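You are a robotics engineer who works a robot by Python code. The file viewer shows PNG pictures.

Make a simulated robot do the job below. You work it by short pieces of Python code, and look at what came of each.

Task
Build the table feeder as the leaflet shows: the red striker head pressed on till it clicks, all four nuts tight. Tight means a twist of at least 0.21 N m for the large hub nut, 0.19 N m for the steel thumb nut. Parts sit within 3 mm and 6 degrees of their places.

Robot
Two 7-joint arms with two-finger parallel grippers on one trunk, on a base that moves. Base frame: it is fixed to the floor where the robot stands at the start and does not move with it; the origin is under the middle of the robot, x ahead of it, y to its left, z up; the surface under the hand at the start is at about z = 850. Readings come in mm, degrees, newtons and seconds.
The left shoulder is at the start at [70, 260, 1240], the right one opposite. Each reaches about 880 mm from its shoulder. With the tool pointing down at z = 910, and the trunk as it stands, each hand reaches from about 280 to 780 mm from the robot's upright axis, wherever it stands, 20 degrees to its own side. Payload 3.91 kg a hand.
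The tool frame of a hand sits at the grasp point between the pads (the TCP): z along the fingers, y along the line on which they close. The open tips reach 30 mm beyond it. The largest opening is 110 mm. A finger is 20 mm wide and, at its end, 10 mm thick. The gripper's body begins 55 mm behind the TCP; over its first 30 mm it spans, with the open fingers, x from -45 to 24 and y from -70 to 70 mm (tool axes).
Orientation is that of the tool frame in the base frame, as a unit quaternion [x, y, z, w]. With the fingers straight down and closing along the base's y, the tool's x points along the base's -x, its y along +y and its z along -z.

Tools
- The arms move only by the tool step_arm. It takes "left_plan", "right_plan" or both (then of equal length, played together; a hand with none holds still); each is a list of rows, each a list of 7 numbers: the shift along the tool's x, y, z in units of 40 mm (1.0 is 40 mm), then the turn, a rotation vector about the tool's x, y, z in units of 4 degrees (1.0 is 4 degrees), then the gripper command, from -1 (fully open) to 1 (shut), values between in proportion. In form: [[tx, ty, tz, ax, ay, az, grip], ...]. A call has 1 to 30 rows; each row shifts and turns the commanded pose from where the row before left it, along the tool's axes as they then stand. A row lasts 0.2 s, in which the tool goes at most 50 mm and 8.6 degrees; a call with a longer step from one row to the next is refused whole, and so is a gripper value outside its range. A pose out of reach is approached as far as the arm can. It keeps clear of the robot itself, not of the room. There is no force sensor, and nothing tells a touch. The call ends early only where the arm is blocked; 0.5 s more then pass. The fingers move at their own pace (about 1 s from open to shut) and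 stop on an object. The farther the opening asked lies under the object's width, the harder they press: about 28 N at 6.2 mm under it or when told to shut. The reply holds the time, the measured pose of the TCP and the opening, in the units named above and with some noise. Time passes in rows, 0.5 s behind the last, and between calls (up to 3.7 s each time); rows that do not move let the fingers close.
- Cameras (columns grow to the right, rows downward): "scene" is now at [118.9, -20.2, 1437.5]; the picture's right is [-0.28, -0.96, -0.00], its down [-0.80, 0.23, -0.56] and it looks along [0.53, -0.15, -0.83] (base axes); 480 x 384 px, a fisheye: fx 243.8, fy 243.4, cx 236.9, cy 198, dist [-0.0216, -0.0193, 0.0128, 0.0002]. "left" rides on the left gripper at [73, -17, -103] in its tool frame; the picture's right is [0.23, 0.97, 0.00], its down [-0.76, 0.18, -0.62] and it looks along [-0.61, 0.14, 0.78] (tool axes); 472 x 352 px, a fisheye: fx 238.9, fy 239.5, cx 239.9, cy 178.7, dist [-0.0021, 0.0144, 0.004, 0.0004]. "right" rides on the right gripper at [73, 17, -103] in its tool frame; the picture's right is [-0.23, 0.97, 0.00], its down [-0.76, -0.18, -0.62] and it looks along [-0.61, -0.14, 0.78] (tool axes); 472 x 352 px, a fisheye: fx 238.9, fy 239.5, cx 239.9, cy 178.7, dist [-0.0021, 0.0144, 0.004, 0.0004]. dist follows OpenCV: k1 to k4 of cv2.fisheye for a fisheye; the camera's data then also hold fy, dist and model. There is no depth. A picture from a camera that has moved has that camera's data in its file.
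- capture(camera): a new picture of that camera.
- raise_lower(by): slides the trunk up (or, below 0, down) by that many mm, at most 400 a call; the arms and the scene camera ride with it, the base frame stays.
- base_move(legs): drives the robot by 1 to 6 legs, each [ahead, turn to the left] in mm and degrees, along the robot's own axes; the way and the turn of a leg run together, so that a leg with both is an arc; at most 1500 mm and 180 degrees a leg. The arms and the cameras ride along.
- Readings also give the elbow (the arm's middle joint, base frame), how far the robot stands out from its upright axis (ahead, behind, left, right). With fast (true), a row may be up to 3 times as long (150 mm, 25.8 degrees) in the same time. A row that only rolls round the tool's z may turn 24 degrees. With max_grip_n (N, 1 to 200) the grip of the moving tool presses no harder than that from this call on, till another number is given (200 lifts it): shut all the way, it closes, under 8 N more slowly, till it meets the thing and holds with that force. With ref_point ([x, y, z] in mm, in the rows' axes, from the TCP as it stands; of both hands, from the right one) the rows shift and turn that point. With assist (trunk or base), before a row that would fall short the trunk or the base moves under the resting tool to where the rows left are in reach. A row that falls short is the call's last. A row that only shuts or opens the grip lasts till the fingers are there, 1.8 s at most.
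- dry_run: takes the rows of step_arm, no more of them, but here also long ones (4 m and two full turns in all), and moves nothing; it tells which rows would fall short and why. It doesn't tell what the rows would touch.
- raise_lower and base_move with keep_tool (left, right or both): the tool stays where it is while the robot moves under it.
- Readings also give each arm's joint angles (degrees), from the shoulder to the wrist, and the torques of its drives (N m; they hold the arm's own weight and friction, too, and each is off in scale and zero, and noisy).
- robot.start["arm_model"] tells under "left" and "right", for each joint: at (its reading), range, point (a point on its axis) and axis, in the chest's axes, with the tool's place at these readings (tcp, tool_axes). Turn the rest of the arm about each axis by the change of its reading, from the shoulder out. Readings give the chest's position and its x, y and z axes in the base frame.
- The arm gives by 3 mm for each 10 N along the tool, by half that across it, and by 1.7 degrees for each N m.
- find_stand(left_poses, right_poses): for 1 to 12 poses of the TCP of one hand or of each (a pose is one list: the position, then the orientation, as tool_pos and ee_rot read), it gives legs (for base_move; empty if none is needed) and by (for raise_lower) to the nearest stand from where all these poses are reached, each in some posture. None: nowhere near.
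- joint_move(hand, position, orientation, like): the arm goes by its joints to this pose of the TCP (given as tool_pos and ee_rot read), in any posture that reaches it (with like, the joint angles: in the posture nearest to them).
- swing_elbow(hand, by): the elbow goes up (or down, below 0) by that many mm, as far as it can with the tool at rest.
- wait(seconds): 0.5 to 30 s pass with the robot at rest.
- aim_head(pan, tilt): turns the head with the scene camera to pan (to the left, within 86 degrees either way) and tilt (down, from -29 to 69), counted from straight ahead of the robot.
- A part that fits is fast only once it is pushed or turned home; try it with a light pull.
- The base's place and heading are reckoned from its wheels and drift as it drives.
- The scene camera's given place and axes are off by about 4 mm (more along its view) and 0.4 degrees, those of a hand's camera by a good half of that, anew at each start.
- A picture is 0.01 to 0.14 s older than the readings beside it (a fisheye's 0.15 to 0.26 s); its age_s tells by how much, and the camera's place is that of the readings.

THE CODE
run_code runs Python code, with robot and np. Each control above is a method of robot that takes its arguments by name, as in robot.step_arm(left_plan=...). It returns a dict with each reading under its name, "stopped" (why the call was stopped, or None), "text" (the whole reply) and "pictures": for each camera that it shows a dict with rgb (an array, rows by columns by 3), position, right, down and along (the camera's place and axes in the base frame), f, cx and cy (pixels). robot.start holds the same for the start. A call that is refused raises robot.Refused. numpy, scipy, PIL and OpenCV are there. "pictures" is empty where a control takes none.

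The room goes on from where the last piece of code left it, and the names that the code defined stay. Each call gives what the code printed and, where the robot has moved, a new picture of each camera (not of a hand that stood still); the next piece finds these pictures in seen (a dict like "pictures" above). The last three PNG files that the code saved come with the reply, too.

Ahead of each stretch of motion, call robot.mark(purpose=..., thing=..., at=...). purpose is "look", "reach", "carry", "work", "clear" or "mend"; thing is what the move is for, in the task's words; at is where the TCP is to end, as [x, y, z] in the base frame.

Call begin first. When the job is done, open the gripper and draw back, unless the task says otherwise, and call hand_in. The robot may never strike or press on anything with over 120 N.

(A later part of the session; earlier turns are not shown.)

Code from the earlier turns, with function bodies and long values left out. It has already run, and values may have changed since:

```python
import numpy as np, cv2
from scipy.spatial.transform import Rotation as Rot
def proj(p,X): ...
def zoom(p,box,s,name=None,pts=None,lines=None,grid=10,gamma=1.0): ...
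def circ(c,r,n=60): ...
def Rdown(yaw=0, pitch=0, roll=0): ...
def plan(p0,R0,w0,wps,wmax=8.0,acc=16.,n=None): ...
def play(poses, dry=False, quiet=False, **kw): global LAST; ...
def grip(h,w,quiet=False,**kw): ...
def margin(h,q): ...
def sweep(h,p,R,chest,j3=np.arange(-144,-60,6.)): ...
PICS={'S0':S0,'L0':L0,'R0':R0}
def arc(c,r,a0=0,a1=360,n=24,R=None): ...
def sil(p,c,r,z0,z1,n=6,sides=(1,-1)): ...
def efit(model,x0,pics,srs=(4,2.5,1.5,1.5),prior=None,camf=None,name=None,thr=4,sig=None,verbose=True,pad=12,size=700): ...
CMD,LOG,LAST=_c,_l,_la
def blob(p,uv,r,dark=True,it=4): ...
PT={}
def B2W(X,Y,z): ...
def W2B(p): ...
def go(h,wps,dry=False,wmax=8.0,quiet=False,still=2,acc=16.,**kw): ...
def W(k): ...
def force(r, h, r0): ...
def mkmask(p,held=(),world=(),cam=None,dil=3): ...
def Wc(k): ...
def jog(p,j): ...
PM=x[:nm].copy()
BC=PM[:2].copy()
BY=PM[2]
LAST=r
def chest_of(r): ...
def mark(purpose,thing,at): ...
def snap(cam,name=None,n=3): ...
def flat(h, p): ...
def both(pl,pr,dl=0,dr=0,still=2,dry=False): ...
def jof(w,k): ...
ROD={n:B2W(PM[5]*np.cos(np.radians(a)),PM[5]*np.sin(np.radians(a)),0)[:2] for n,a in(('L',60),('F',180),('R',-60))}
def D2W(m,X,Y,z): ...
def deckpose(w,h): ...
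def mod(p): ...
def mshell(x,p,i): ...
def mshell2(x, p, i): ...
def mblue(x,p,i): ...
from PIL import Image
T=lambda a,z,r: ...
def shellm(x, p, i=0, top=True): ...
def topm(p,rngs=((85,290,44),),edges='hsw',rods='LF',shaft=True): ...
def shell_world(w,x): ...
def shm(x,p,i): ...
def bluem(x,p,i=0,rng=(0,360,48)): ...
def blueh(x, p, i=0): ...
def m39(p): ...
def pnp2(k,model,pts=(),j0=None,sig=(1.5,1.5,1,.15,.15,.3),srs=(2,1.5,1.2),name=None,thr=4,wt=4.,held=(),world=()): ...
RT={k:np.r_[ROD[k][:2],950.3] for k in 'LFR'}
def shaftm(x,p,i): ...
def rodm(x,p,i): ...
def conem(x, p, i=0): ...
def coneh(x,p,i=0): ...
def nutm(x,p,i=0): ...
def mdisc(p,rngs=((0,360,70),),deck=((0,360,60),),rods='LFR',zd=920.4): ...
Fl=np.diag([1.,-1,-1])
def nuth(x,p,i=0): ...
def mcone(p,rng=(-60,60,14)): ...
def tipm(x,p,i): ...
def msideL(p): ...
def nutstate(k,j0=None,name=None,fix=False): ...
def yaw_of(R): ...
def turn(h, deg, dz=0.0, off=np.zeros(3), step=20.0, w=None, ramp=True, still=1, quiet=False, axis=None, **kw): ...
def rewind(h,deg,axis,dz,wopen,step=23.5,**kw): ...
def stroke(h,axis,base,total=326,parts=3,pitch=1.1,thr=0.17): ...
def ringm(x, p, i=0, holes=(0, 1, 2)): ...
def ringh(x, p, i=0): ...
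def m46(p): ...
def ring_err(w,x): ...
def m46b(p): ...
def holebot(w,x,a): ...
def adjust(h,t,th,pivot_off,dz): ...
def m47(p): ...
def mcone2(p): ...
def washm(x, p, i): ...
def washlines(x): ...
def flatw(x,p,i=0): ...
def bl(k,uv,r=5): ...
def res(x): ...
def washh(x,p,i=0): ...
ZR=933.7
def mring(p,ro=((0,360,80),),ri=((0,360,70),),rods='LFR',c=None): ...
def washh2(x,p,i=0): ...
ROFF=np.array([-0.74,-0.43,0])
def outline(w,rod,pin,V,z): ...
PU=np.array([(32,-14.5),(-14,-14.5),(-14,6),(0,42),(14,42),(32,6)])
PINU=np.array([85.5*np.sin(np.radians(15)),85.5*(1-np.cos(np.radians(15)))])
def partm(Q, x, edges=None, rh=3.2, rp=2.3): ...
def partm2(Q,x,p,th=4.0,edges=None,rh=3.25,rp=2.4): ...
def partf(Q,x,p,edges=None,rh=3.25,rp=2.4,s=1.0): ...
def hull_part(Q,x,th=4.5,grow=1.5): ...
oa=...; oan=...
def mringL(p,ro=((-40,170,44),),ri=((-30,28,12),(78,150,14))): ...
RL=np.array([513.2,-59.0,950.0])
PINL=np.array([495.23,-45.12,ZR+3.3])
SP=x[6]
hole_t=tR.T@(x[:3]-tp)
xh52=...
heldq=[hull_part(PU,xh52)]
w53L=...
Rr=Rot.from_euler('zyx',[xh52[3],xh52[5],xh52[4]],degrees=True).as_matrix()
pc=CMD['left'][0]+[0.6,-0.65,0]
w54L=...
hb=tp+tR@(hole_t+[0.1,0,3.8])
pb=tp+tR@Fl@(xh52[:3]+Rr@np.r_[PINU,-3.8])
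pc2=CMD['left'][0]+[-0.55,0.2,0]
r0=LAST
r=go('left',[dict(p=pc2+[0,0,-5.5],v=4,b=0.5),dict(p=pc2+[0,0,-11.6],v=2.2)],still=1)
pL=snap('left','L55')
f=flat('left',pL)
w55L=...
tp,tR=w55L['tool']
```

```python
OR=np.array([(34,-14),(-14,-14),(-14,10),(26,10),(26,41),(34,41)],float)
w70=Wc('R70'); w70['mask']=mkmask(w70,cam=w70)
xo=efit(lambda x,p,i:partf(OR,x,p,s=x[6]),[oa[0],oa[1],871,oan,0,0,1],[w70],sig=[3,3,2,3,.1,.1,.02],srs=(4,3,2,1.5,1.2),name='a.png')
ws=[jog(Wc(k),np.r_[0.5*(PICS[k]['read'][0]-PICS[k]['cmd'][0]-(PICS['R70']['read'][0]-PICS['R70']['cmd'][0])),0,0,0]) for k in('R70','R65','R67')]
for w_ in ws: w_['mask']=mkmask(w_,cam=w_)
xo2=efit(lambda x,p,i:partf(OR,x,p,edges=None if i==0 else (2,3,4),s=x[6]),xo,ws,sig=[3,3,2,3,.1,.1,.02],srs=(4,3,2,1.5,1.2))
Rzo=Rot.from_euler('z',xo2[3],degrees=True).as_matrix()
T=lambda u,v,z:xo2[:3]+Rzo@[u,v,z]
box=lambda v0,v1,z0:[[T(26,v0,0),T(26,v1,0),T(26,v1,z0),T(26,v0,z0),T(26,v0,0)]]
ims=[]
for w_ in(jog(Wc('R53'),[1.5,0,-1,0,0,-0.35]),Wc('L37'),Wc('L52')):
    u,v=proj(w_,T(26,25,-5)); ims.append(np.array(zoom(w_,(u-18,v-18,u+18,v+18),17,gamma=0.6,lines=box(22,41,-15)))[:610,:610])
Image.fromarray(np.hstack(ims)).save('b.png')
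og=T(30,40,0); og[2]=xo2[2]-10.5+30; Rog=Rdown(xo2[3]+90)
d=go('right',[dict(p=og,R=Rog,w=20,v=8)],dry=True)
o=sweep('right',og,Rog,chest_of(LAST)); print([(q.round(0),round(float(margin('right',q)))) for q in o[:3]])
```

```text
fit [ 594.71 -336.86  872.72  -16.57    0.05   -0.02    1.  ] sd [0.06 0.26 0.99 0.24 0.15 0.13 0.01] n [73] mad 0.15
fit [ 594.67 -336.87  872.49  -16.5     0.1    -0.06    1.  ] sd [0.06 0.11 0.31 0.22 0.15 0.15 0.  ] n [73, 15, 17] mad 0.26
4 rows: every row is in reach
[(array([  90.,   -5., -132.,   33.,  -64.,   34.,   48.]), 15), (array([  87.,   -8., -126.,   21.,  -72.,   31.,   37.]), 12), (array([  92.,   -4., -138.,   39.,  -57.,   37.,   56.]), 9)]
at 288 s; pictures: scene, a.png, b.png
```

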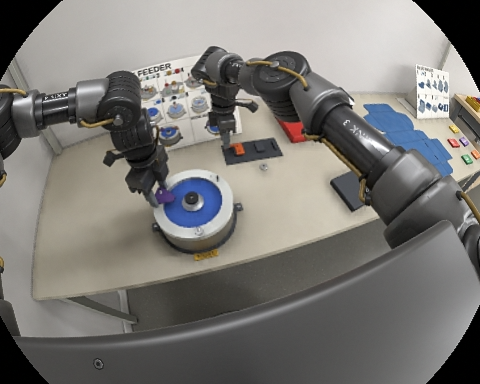

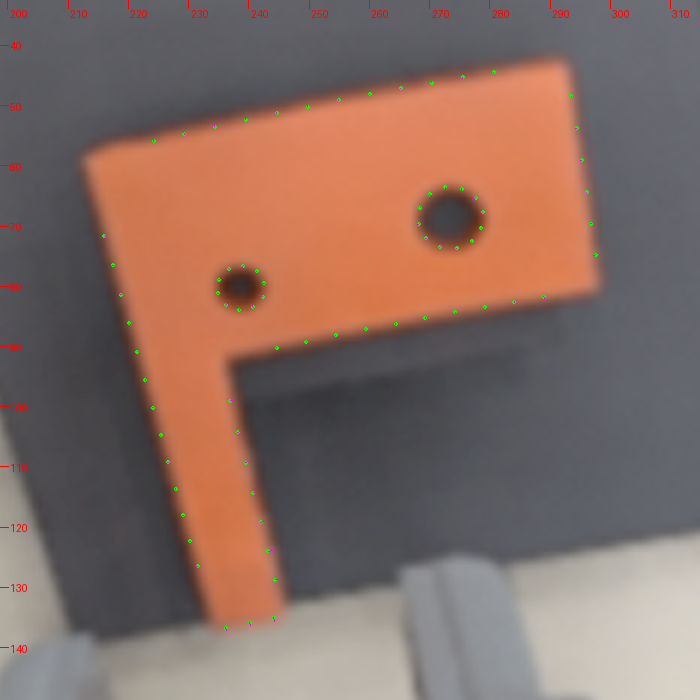

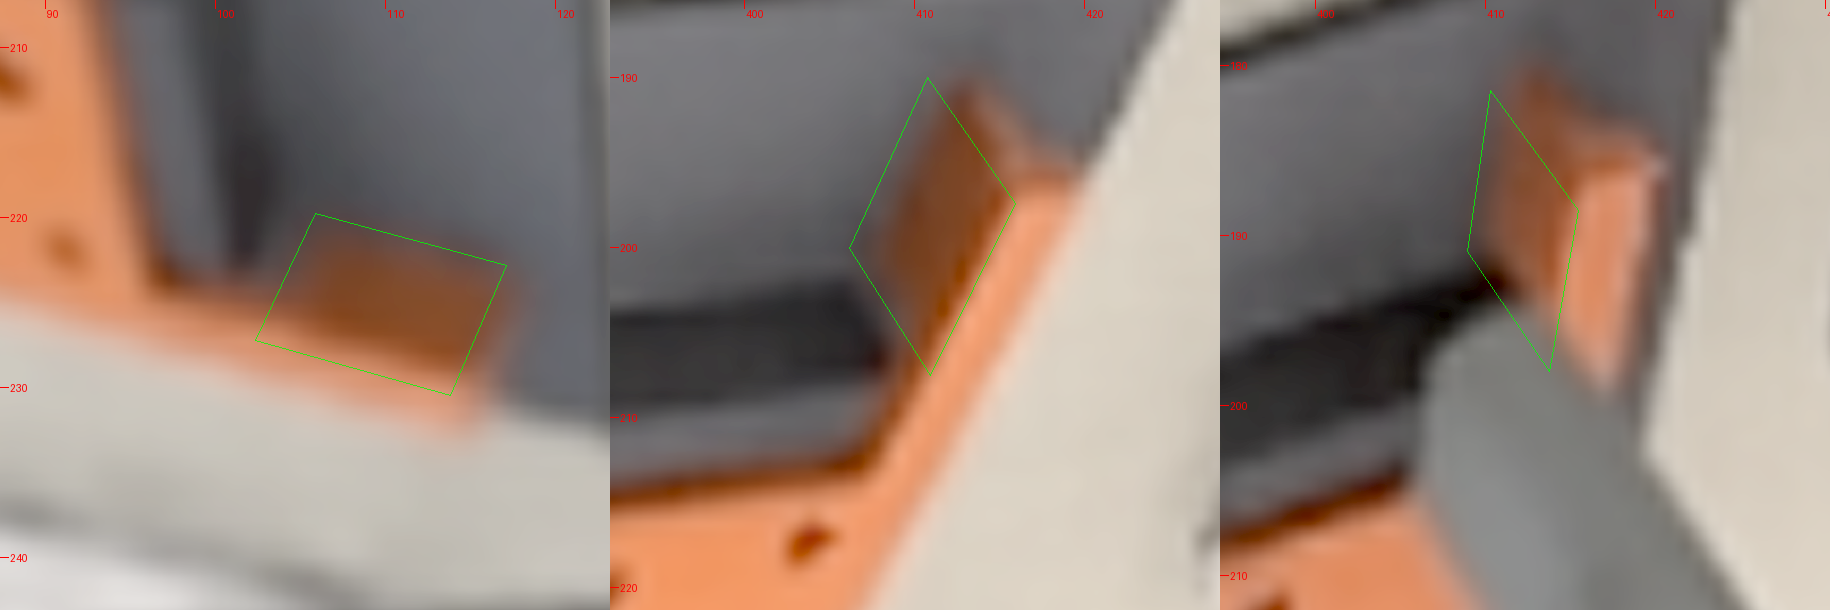

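```python
og=T(30,40.5,0); og[2]=xo2[2]-9.5+30
mark('clear','purple part',CMD['left'][0]+[0,0,30])
r=grip('left',56,quiet=True,max_grip_n=200)
p0=CMD['left'][0]; n1p=np.r_[PT['nut1'][:2],922.]
pl=plan(*CMD['left'],[dict(p=p0+[0,0,28],v=14,b=5),dict(p=p0+(n1p-p0)*[.55,.55,0]+[0,0,28],R=Rdown(BY+268),v=36,b=22),dict(p=n1p,R=Rdown(BY+296),w=42,v=30)])
pr=plan(*CMD['right'],[dict(p=og+[0,0,8],R=Rog,w=20,v=8,b=2),dict(p=og,v=3.5)])
for a_ in pl: print(W2B(a_[0]).round(0),round(a_[0][2]-30),end=' | ')
d=both(pl,pr,dr=len(pl)-len(pr),dry=True)
if 'every row' in d['text']:
    mark('reach','orange part',og)
    r=both(pl,pr,dr=len(pl)-len(pr),still=0)
    r=grip('right',0,max_grip_n=15)
    r=play({'right':[tuple(CMD['right'])]},quiet=True)
    p=snap('right','R71'); pL=snap('left','L56'); f=flat('right',p)
    xo71=efit(lambda x,p,i:partf(OR,x,p,edges=(0,1,2,3,5)),[40.5,30,-20.5,-90+180,0,0],[f],sig=[3,1,2,3,.5,.5],srs=(6,4,3,2,1.5,1.2),name='a.png')
    s=snap('scene','S17'); zoom(s,(140,160,250,260),8,'b.png')
```

```text
[37. 79.] 945 | [37. 79.] 958 | [42. 82.] 964 | [56. 89.] 964 | [ 75. 100.] 964 | [ 96. 111.] 964 | [115. 121.] 958 | [132. 130.] 942 | [149. 139.] 923 | [163. 147.] 907 | [172. 151.] 896 | [176. 153.] 892 | 12 rows: every row is in reach
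t 292.1 stopped None chest [8.9, -0.0, 1239.9]
left [661.04230596 -12.7075069  920.        ] err [-1.2  2.6 -2. ] [-0.05  0.48  0.02] yaw 296.0 w 41.8 
   q [93.7, 7.7, -114.8, 59.4, -70.6, 15.6, 79.0] tq [23.03, -0.29, 5.37, -1.15, 0.03, 0.02, -0.08] elb [514.6, 164.4, 1251.9]
right [ 635.6124982  -307.65722274  891.4       ] err [ 0.7 -1.1 -1.6] [-0.07 -0.48 -0.06] yaw 88.1 w 19.7 
   q [86.9, -6.9, -128.1, 24.5, -68.6, 32.1, 41.4] tq [26.64, 0.66, 3.47, -5.03, -0.29, 0.0, 0.38] elb [389.8, -291.6, 1200.5]
t 293.1 stopped None chest [8.9, 0.1, 1239.9]
right [ 635.71211134 -307.45702978  891.7       ] err [ 0.8 -0.9 -1.3] [ 0.02 -0.41 -0.22] yaw 87.9 w 7.1 
   q [86.9, -6.9, -128.2, 24.5, -68.6, 32.2, 41.4] tq [27.21, -0.3, 3.31, -5.23, -0.26, 0.05, 0.38] elb [389.8, -291.6, 1200.5]
R71 cam-cmd [ 1.41  0.24 -1.64] [ 0.04 -0.31 -0.21]
L56 cam-cmd [-1.09  1.76 -1.18] [-0.03  0.41 -0.05]
fit [ 40.89  33.59 -24.01  94.77  -0.06  -0.07] sd [0.53 0.46 1.05 0.53 0.66 0.67] n [26] mad 0.06
at 293 s; pictures: scene, right, left, a.png, b.png
```

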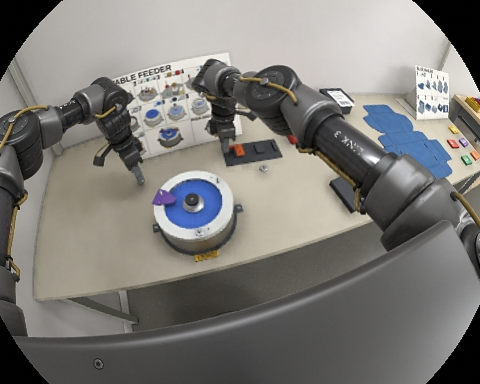

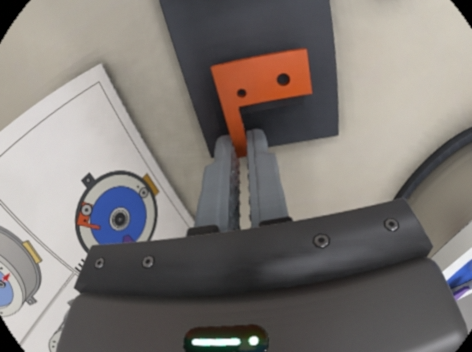

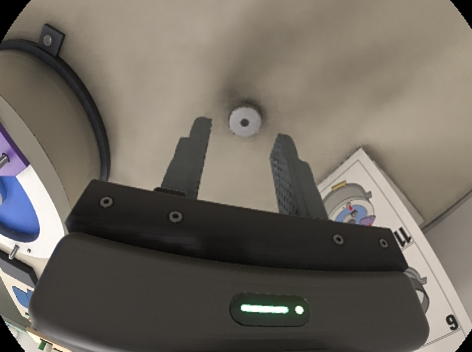

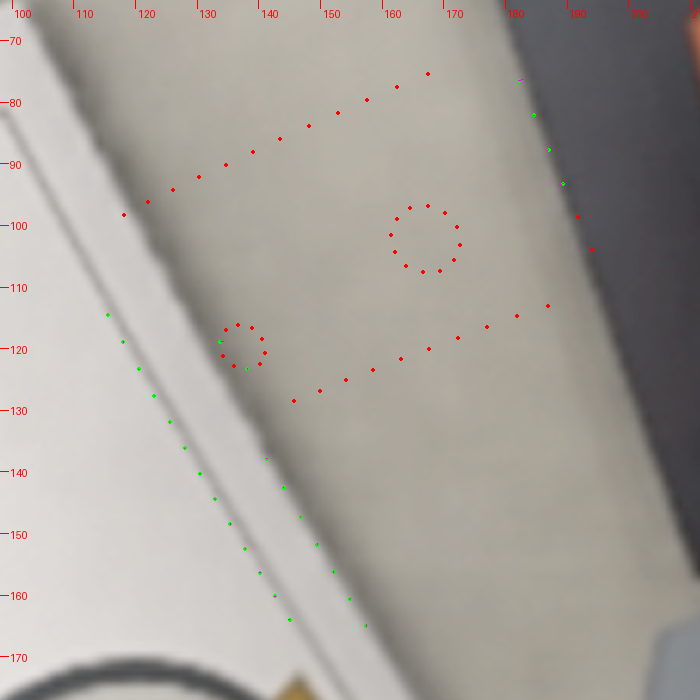

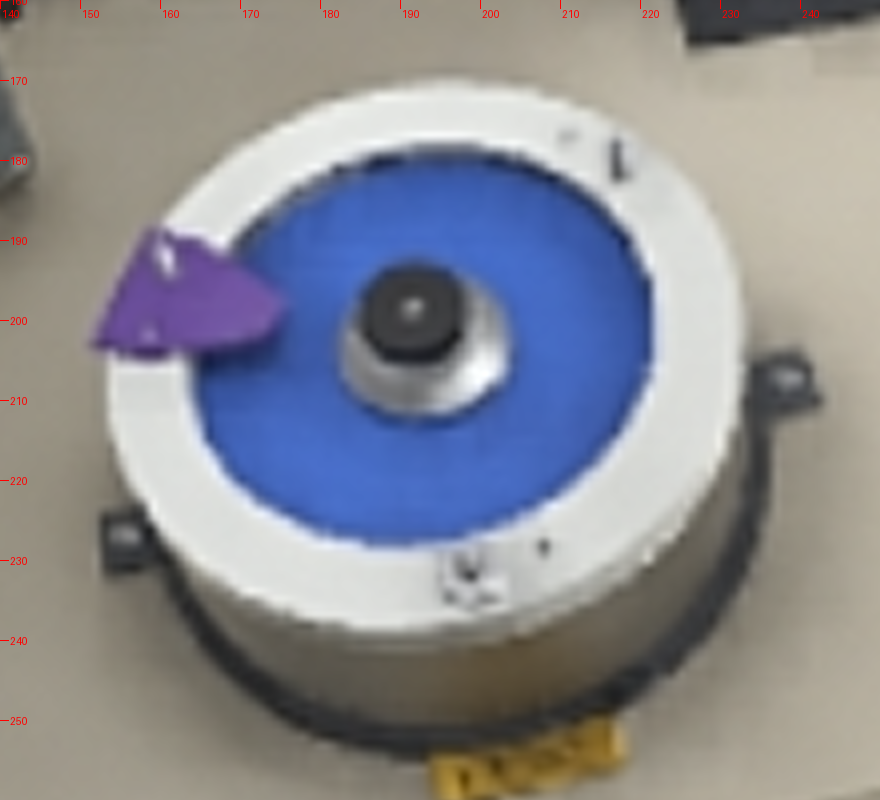

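```python
xo71=efit(lambda x,p,i:partf(OR,x,p,edges=(0,1,2,3,5)),[40.5,-30,-20.5,90,0,0],[f],sig=[3,1,2,3,.5,.5],srs=(6,4,3,2,1.5,1.2),name='a.png')
OFFO=Fl@(xo71[:3]-[0,0,3.9])
Ror=Rdown(BY+30+90-(xo71[3]-90)); hovo=RT['R']+ROFF+[0,0,14]-Ror@OFFO-np.array([1.0,-1.0,-1.3])
p0=CMD['right'][0]
wps=[dict(p=p0+[0,0,26],v=10,b=4),dict(p=p0+(hovo-p0)*[.3,.3,0]+[0,0,103],R=Rdown(BY+98),v=36,b=30),dict(p=hovo+[0,0,6],R=Ror,v=32,b=3),dict(p=hovo,v=6)]
pl=plan(*CMD['right'],wps,acc=11)
for a_ in pl: print(W2B(a_[0]).round(0),round(a_[0][2]-36),end=' | ')
d=go('right',wps,dry=True,acc=11)
zoom(PICS['L56'],(0,120,60,270),7,'b.png',gamma=0.8)
```

```text
fit [ 40.22 -29.78 -19.27  90.23  -0.55   0.87] sd [0.1  0.07 0.32 0.21 0.75 1.02] n [68] mad 0.12
[ 223. -135.] 865 | [ 223. -135.] 874 | [ 222. -135.] 884 | [ 213. -129.] 897 | [ 199. -120.] 919 | [ 179. -108.] 945 | [155. -92.] 959 | [128. -75.] 960 | [101. -59.] 959 | [ 75. -42.] 959 | [ 57. -31.] 959 | [ 47. -25.] 958 | [ 47. -24.] 953 | 13 rows: every row is in reach
at 293 s; pictures: scene, a.png, b.png
```

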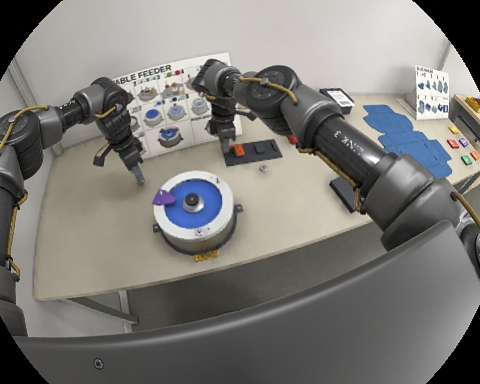

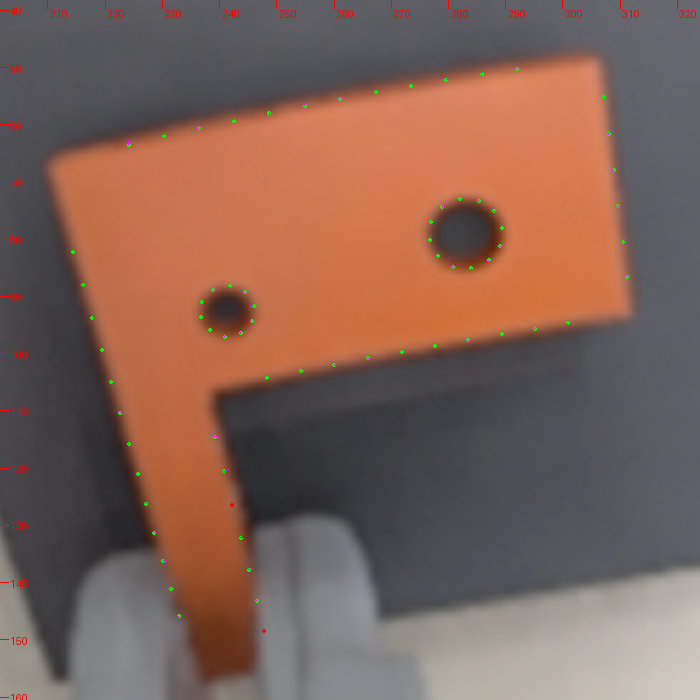

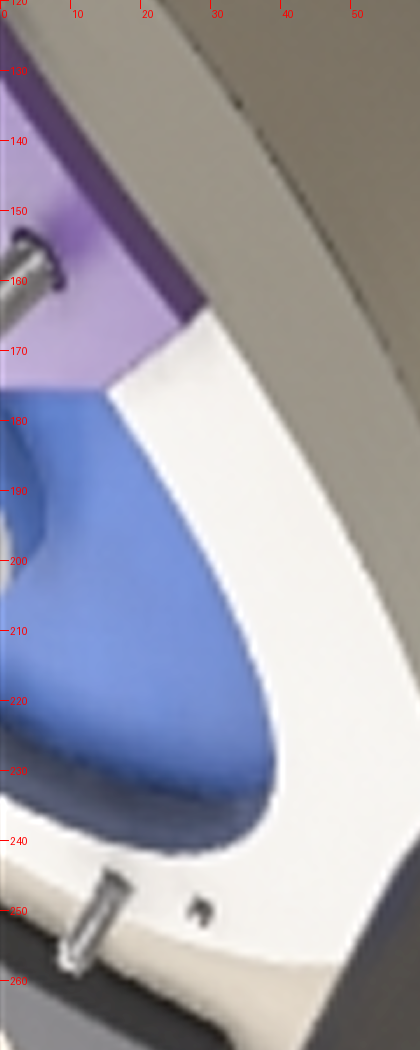

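```python
hovo=hovo-[0,0,7]
wps[2]['p']=hovo+[0,0,12]; wps[3]['p']=hovo
mark('carry','orange part',hovo+[0,0,-24])
r=go('right',wps,acc=11)
p=snap('right','R72'); f=flat('right',p)
xo72=efit(lambda x,p,i:partf(OR,x,p,edges=(0,1,2,3,5)),xo71,[f],sig=[3,1,2,3,2,2],srs=(4,3,2,1.5,1.2))
zoom(p,(190,20,340,170),7,'a.png',gamma=0.8)
```

```text
t 296.7 stopped None chest [8.8, 0.1, 1239.6]
right [ 493.91676724 -154.83088395  978.8       ] err [ 1.5 -0.2 -3. ] [-0.05 -0.25 -0.24] yaw 119.5 w 7.1 
   q [103.6, 2.4, -110.5, 92.5, -69.5, 12.6, 60.9] tq [22.63, 1.59, 8.39, -3.31, -0.34, 0.12, 0.37] elb [377.2, -351.2, 1319.7]
R72 cam-cmd [ 1.62  0.47 -2.02] [-0.03 -0.13 -0.17]
fit [ 40.12 -29.78 -19.65  90.53  -1.16   2.59] sd [0.12 0.09 0.41 0.27 0.96 1.14] n [68] mad 0.15
at 297 s; pictures: scene, right, a.png
```

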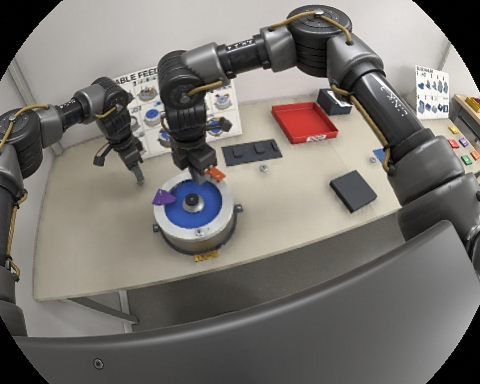

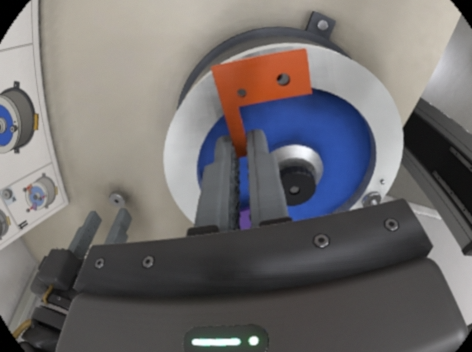

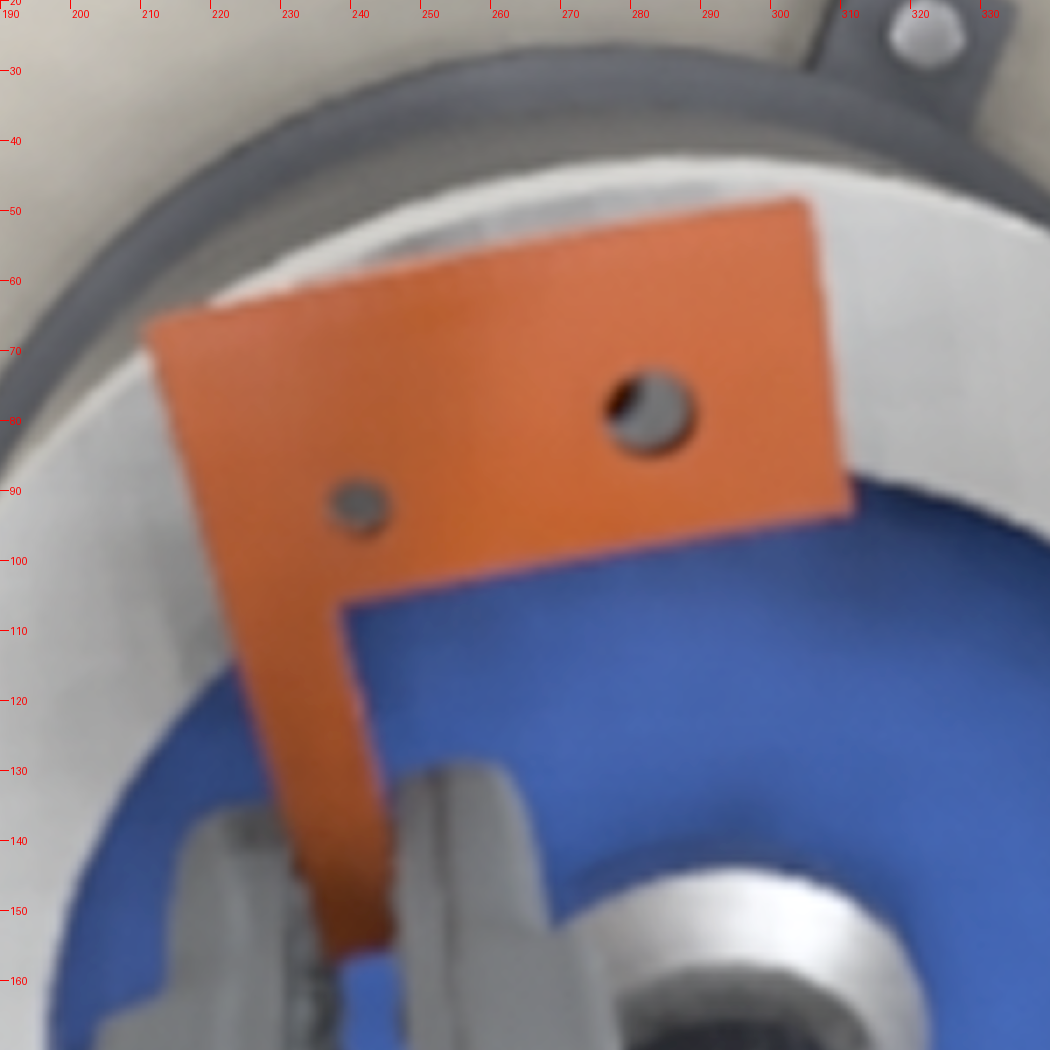

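```python
ROFF=np.array([-0.35,-0.55,0]); RR=RT['R']+ROFF-[0,0,0.4]; PINR=B2W(85.5*np.cos(np.radians(-44.85)),85.5*np.sin(np.radians(-44.85)),ZR+3.3)
heldo=[hull_part(OR[[0,1,2,3]],xo72),hull_part(np.array([(34,-14),(26,-14),(26,41),(34,41.)]),xo72)]
def m72(p):
    c=np.r_[BC[:2],ZR]
    return [arc(c,99.43,BY+a,BY+b,n) for a,b,n in((-15,45,14),(185,255,16))]+[arc(c,73.46,BY+a,BY+b,n) for a,b,n in((-20,25,12),(150,275,26))]+sil(p,ROD['F']+ROFF[:2],2.55,940,947,3)+[arc(B2W(0,-PM[8],PM[9])+ROFF,PM[10],0,360,10)]
w72=pnp2('R72',m72,j0=[1,-1,-2,0,-0.15,-0.2],held=heldo,srs=(4,3,2,1.5,1.2),sig=(1.5,1.5,1.5,.12,.12,.15),name='b.png')
def part_err(w,xh,rod,pin):
    tp,tR=w['tool']; Rr=Rot.from_euler('zyx',[xh[3],xh[5],xh[4]],degrees=True).as_matrix()
    hb=tp+tR@Fl@(xh[:3]+Rr@[0,0,-3.9]); pb=tp+tR@Fl@(xh[:3]+Rr@np.r_[PINU,-3.9])
    d1=pin-rod; d0=pb-hb; th=np.degrees(np.arctan2(d1[1],d1[0])-np.arctan2(d0[1],d0[0]))
    print('rod-hole',(rod-hb).round(2),'pin-hole',(pin-pb).round(2),'turn',round(th,2)); return hb,pb,th
print(jof(w72,'R72')); hb,pb,th=part_err(w72,xo72,RR,PINR)
zoom(w72,(270,66,296,92),28,'a.png',gamma=0.7,pts=[RR],lines=[circ(RR,1.9),circ(RR-[0,0,0.8],2.6),circ(hb,3.25)])
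```

```text
fit [-0.73 -1.34 -0.37  0.34 -0.03 -0.03] sd [0.18 0.21 0.2  0.17 0.11 0.12] n [61] mad 0.12
[ 0.26844504 -2.3389487  -2.36532619]
rod-hole [ 1.38  0.76 -5.63] pin-hole [  1.92   1.46 -18.34] turn 1.08
at 297 s; pictures: b.png, a.png
```

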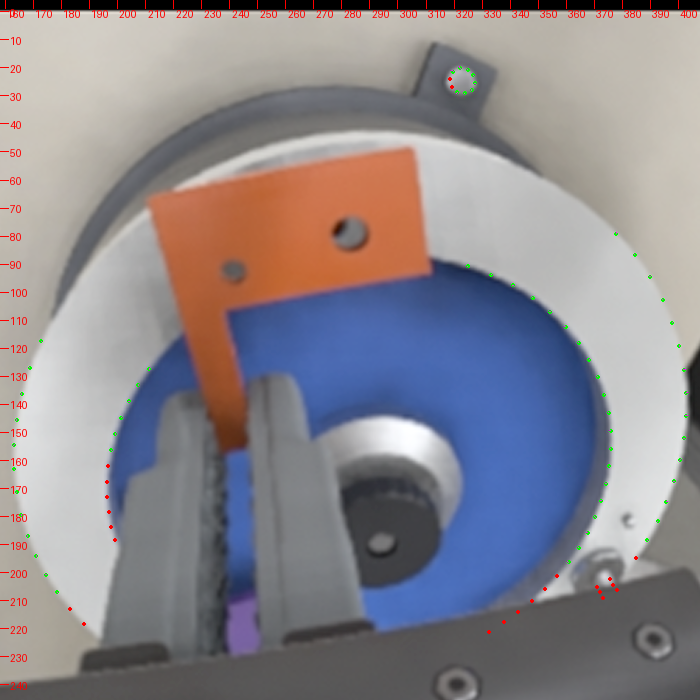

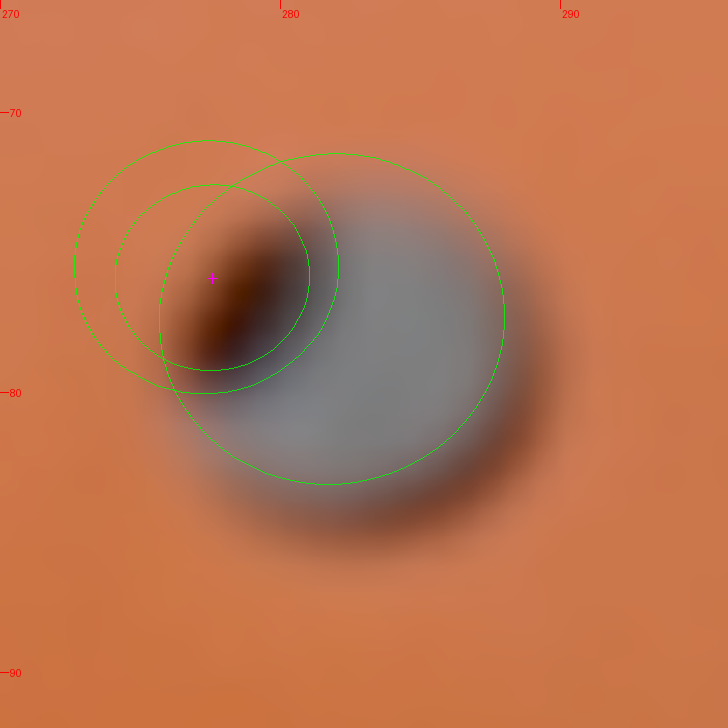

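```python
OFFO=Fl@(xo72[:3]-[0,0,3.9])
pn,Rn=adjust('right',[1.5,0.9],0.95,OFFO,-3.4)
r=go('right',[dict(p=pn,R=Rn,v=2.5)])
p=snap('right','R73'); f=flat('right',p)
xo73=efit(lambda x,p,i:partf(OR,x,p,edges=(0,1,2,3,5)),xo72,[f],sig=[3,1,.5,3,1,1],srs=(3,2,1.5,1.2))
w73=pnp2('R73',m72,j0=[0.3,-2,-2.3,0.2,-0.15,-0.2],held=heldo,srs=(4,3,2,1.5,1.2),sig=(1.5,1.5,1.5,.12,.12,.15))
print(jof(w73,'R73')); hb,pb,th=part_err(w73,xo73,RR,PINR)
zoom(w73,(270,66,296,92),28,'a.png',gamma=0.7,pts=[RR],lines=[circ(RR,1.9),circ(RR-[0,0,0.8],2.6),circ(hb,3.25)])
```

```text
t 297.6 stopped None chest [8.9, -0.1, 1239.6]
right [ 495.11405831 -153.42856656  975.1       ] err [ 2.   0.  -3.3] [ 0.    0.   -0.14] yaw 120.6 w 7.1 
   q [103.3, 2.1, -110.8, 92.2, -69.2, 12.3, 59.9] tq [22.44, 1.84, 8.6, -2.87, -0.3, 0.05, 0.39] elb [380.4, -347.8, 1317.5]
R73 cam-cmd [ 2.46 -0.24 -2.2 ] [-0.02 -0.15 -0.14]
fit [ 40.1  -29.77 -19.66  90.55  -1.06   2.6 ] sd [0.12 0.08 0.34 0.25 0.81 0.91] n [67] mad 0.16
fit [-0.34  0.32 -0.13  0.08 -0.04 -0.15] sd [0.18 0.19 0.19 0.14 0.11 0.14] n [61] mad 0.12
[-0.03550053 -1.68353231 -2.42930001]
rod-hole [ 0.28 -0.83 -2.19] pin-hole [  0.95  -0.43 -14.94] turn 0.24
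at 298 s; pictures: scene, right, a.png
```

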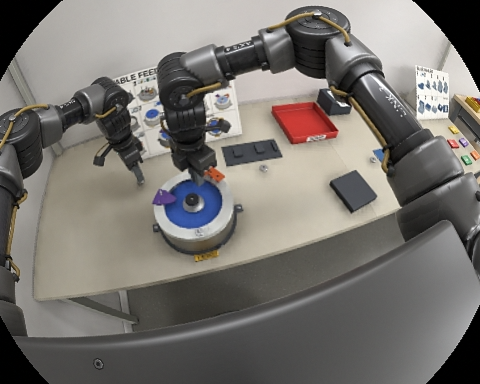

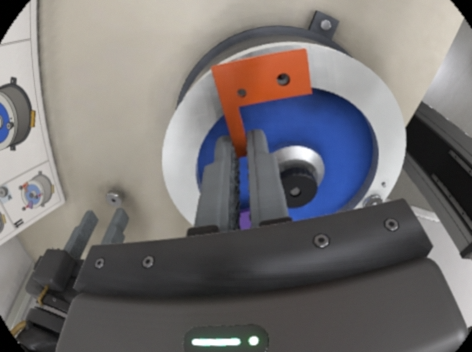

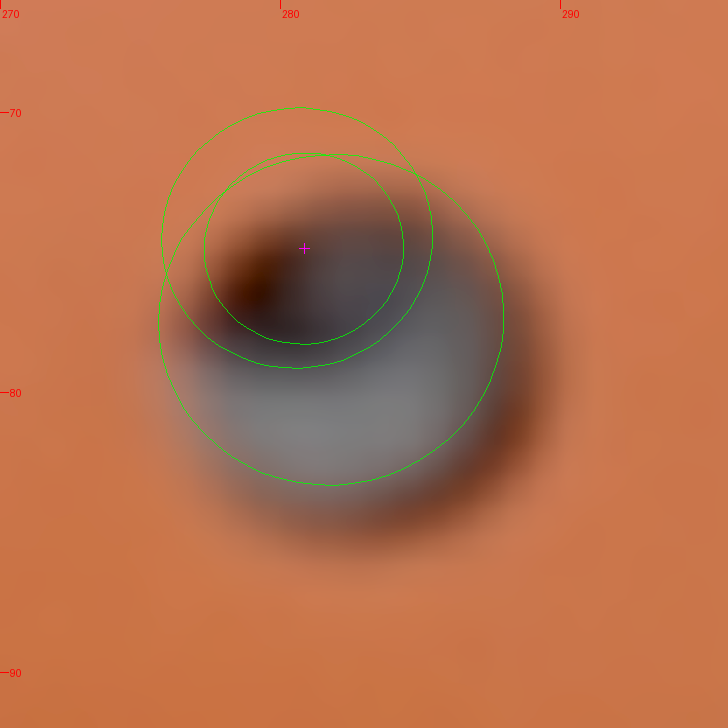

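```python
pc=CMD['right'][0]+[0.5,-0.7,0]; r0=LAST
r=go('right',[dict(p=pc+[0,0,-0.6],v=1.2,b=0.1),dict(p=pc+[0,0,-6],v=2.2,b=0.5),dict(p=pc+[0,0,-12.5],v=4)],still=1); print(force(r,'right',r0))
p=snap('right','R74'); f=flat('right',p)
xo74=efit(lambda x,p,i:partf(OR,x,p,edges=(0,1,2,3,5)),xo73,[f],sig=[3,1,1,3,2,2],srs=(3,2,1.5,1.2))
w74=pnp2('R74',m72,j0=[0,-1.8,-2.3,0.2,-0.15,-0.3],held=heldo,srs=(4,3,2,1.5,1.2),sig=(1.5,1.5,1.5,.12,.12,.15))
print(jof(w74,'R74')); hb,pb,th=part_err(w74,xo73,RR,PINR)
zoom(w74,(228,64,298,104),18,'a.png',gamma=0.7,pts=[RR,PINR],lines=[circ(RR,1.9),circ(PINR,1.7),circ(pb,2.4)])
```

```text
t 299.1 stopped None chest [8.8, -0.0, 1239.6]
right [ 494.41541296 -154.12991859  963.4       ] err [ 0.8  0.  -2.5] [ 0.    0.   -0.14] yaw 120.6 w 7.1 
   q [101.9, 2.0, -111.5, 91.5, -68.6, 11.3, 59.4] tq [22.5, 1.42, 8.28, -3.23, -0.22, -0.02, 0.34] elb [377.1, -347.1, 1305.7]
[-1.1 -0.4  0.9]
R74 cam-cmd [ 2.29 -0.3  -3.06] [ 0.01 -0.11 -0.15]
fit [ 40.19 -29.82 -19.44  91.01  -1.98   5.5 ] sd [0.13 0.1  0.41 0.36 1.18 1.61] n [62] mad 0.15
fit [-0.   -0.27  0.43  0.09 -0.02 -0.04] sd [0.15 0.16 0.18 0.13 0.1  0.12] n [55] mad 0.12
[-0.00354382 -2.06753927 -1.86785945]
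rod-hole [-0.26  0.26  9.74] pin-hole [ 0.41  0.66 -2.99] turn 0.23
at 299 s; pictures: scene, right, a.png
```

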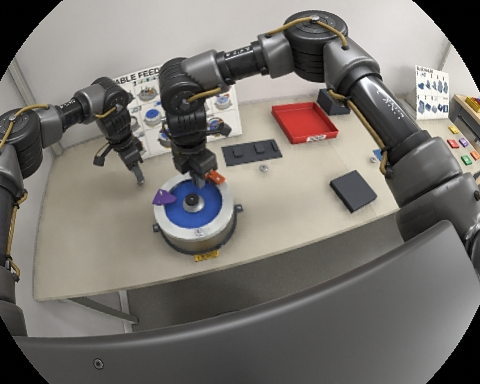

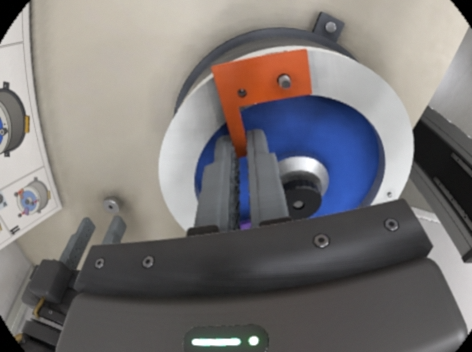

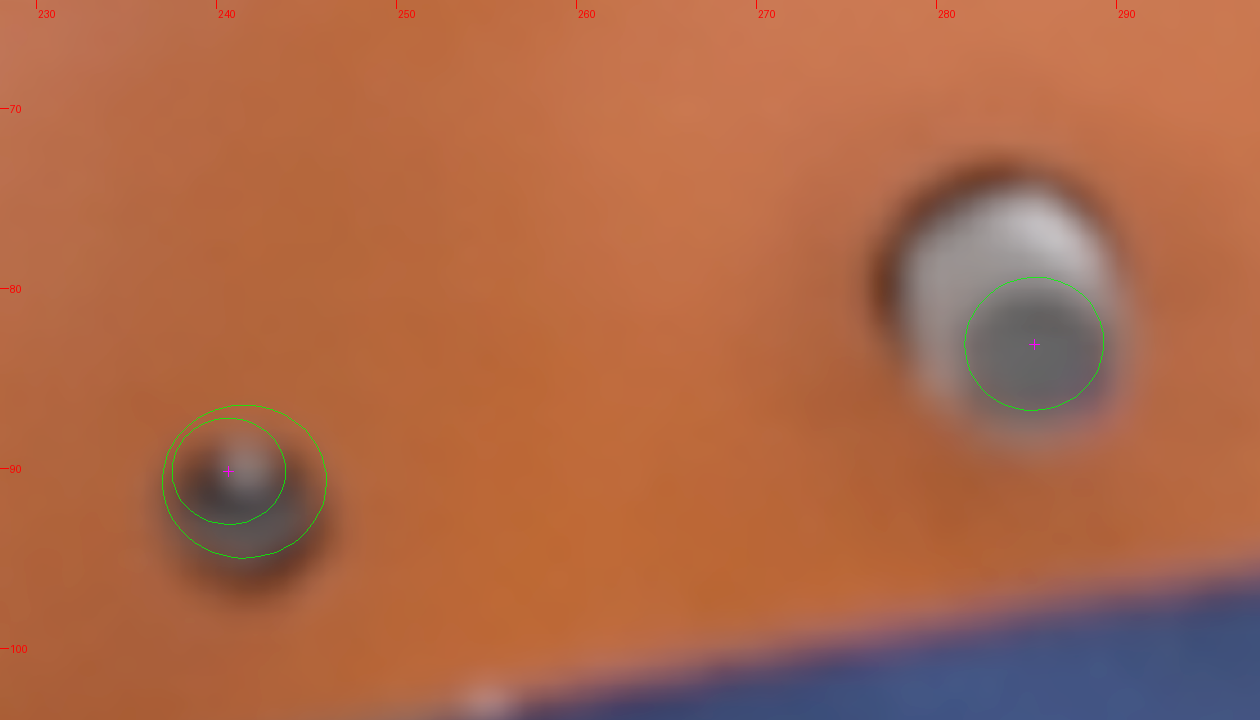

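```python
r=go('right',[dict(p=CMD['right'][0]+[0.1,0.25,-6.7],v=2.2)],still=1); print(force(r,'right',r0))
p=snap('right','R75'); f=flat('right',p)
xo75=efit(lambda x,p,i:partf(OR,x,p,edges=(0,1,2,3,5))[:5],xo73,[f],sig=[3,1,1,3,2,2],srs=(3,2,1.5,1.2))
w75=pnp2('R75',m72,j0=[0,-1.8,-2,0.2,-0.15,-0.3],held=heldo,srs=(4,3,2,1.5,1.2),sig=(1.5,1.5,1.5,.12,.12,.15))
print(jof(w75,'R75')); hb,pb,th=part_err(w75,xo73,RR,PINR); print(hb,pb)
zoom(w75,(200,40,320,130),10,'a.png',gamma=0.7)
pL=snap('left','L57'); zoom(pL,(0,200,70,290),10,'b.png',gamma=0.8)
```

```text
t 300.2 stopped None chest [8.8, -0.0, 1239.6]
right [ 495.11425165 -153.52856637  958.9       ] err [ 1.4  0.4 -0.3] [ 0.    0.   -0.14] yaw 120.6 w 7.1 
   q [101.2, 1.8, -111.7, 91.3, -68.3, 10.6, 59.3] tq [22.97, 1.14, 8.44, -2.62, -0.35, 0.06, 0.42] elb [378.7, -345.4, 1304.7]
[ 0.7 -0.3 -1. ]
R75 cam-cmd [ 1.51 -0.6  -1.4 ] [-0.02 -0.15 -0.18]
fit [ 40.2  -29.57 -18.86  90.93  -4.15   3.93] sd [0.14 0.21 0.57 0.38 1.92 1.25] n [45] mad 0.14
fit [-0.16  0.12  1.37  0.1  -0.07 -0.06] sd [0.15 0.15 0.18 0.13 0.11 0.12] n [52] mad 0.11
[-0.16380565 -1.67962415 -0.62564446]
rod-hole [-0.2  -0.39 15.23] pin-hole [0.46 0.01 2.47] turn 0.25
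[ 475.78048168 -201.97148861  934.6687789 ] [ 496.20628046 -192.97432229  934.53021881]
L57 cam-cmd [-0.41  1.   -0.92] [-0.05  0.34 -0.09]
at 300 s; pictures: scene, right, a.png, b.png
```

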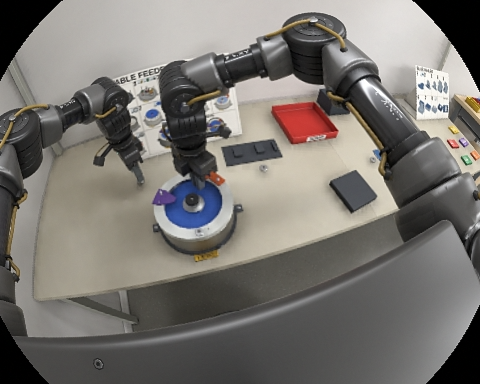

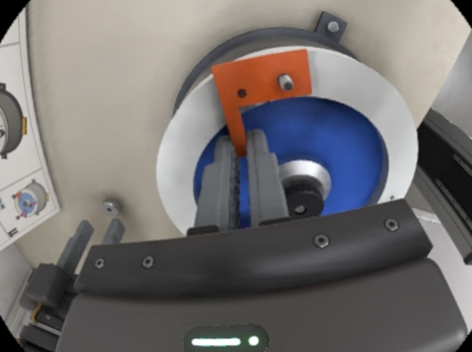

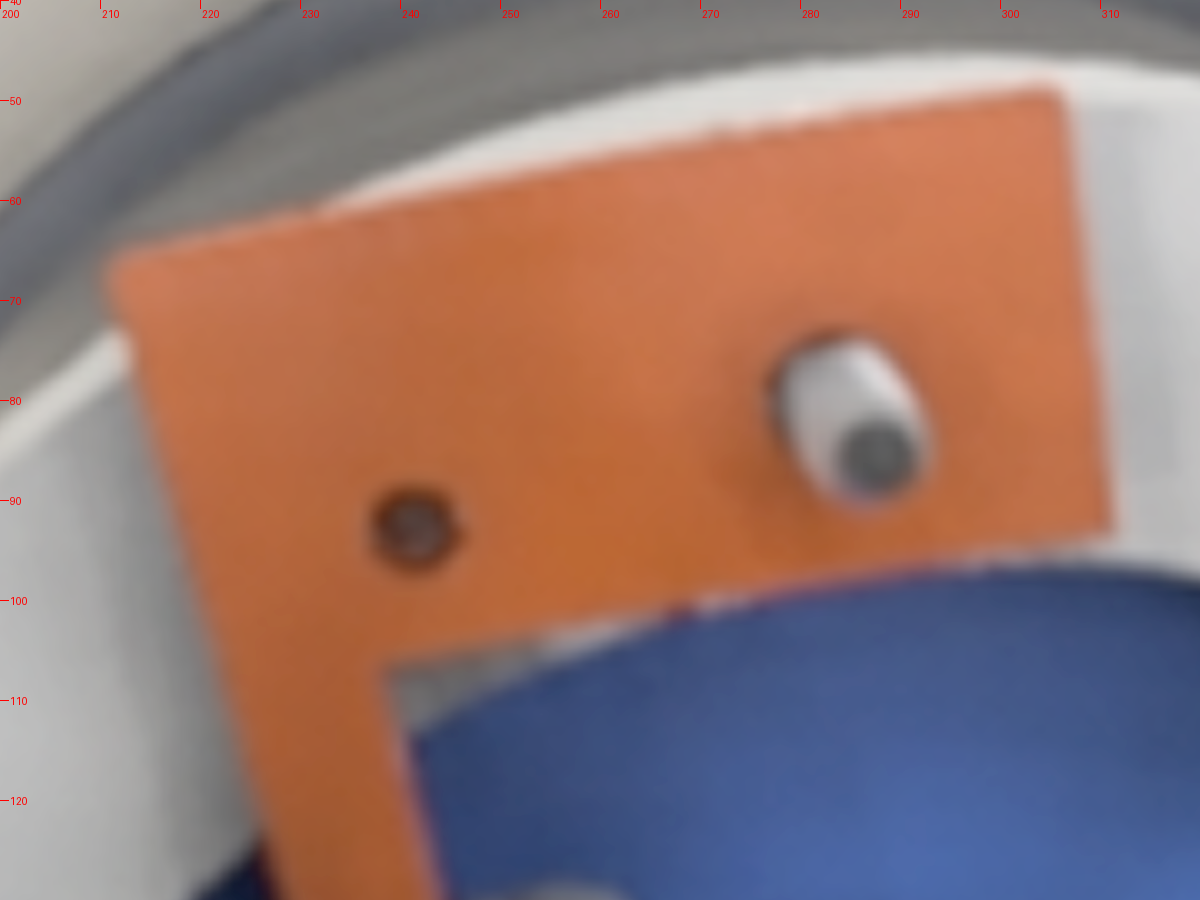

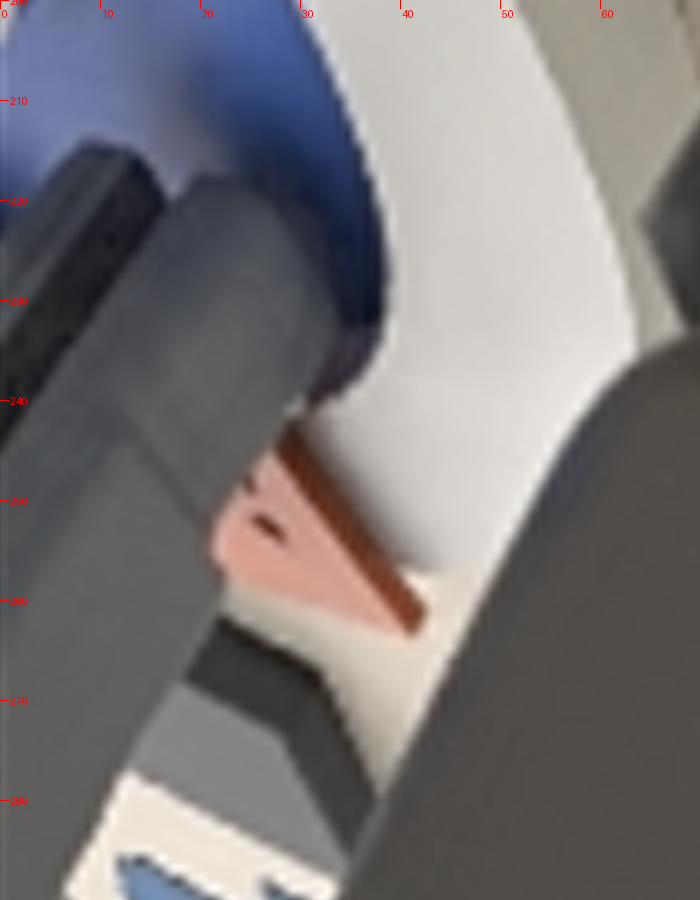

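```python
n1=PT['nut1']; ims=[]; obs=[]
for k in('L38','L45','L50','L57'):
    w_=Wc(k); u,v=proj(w_,n1); hw=22
    ims.append(np.array(zoom(w_,(u-hw,v-hw,u+hw,v+hw),11,gamma=0.9))[:480,:480])
    b=blob(PICS[k],(u,v),5); print(k,(round(u,1),round(v,1)),b)
Image.fromarray(np.hstack(ims)).save('a.png')
ims=[]
for k in('R57','R61','R65'):
    w_=Wc(k); u,v=proj(w_,PT['nut2']); hw=22
    ims.append(np.array(zoom(w_,(u-hw,v-hw,u+hw,v+hw),13,gamma=0.9))[:570,:570]); print(k,(round(u,1),round(v,1)))
Image.fromarray(np.hstack(ims)).save('b.png')
```

```text
L38 (np.float64(396.7), np.float64(143.9)) (array([396.50113306, 142.61577643]), np.float64(156.67157604632186))
L45 (np.float64(419.8), np.float64(168.7)) (array([419.56148422, 167.78353247]), np.float64(208.63718189998636))
L50 (np.float64(241.5), np.float64(118.1)) (array([243.49040287, 118.86597775]), np.float64(159.5858198056336))
L57 (np.float64(241.6), np.float64(119.7)) (array([244.15085275, 121.67719564]), np.float64(74.95731897578989))
R57 (np.float64(320.3), np.float64(163.7))
R61 (np.float64(171.8), np.float64(211.5))
R65 (np.float64(239.3), np.float64(209.6))
at 300 s; pictures: a.png, b.png
```

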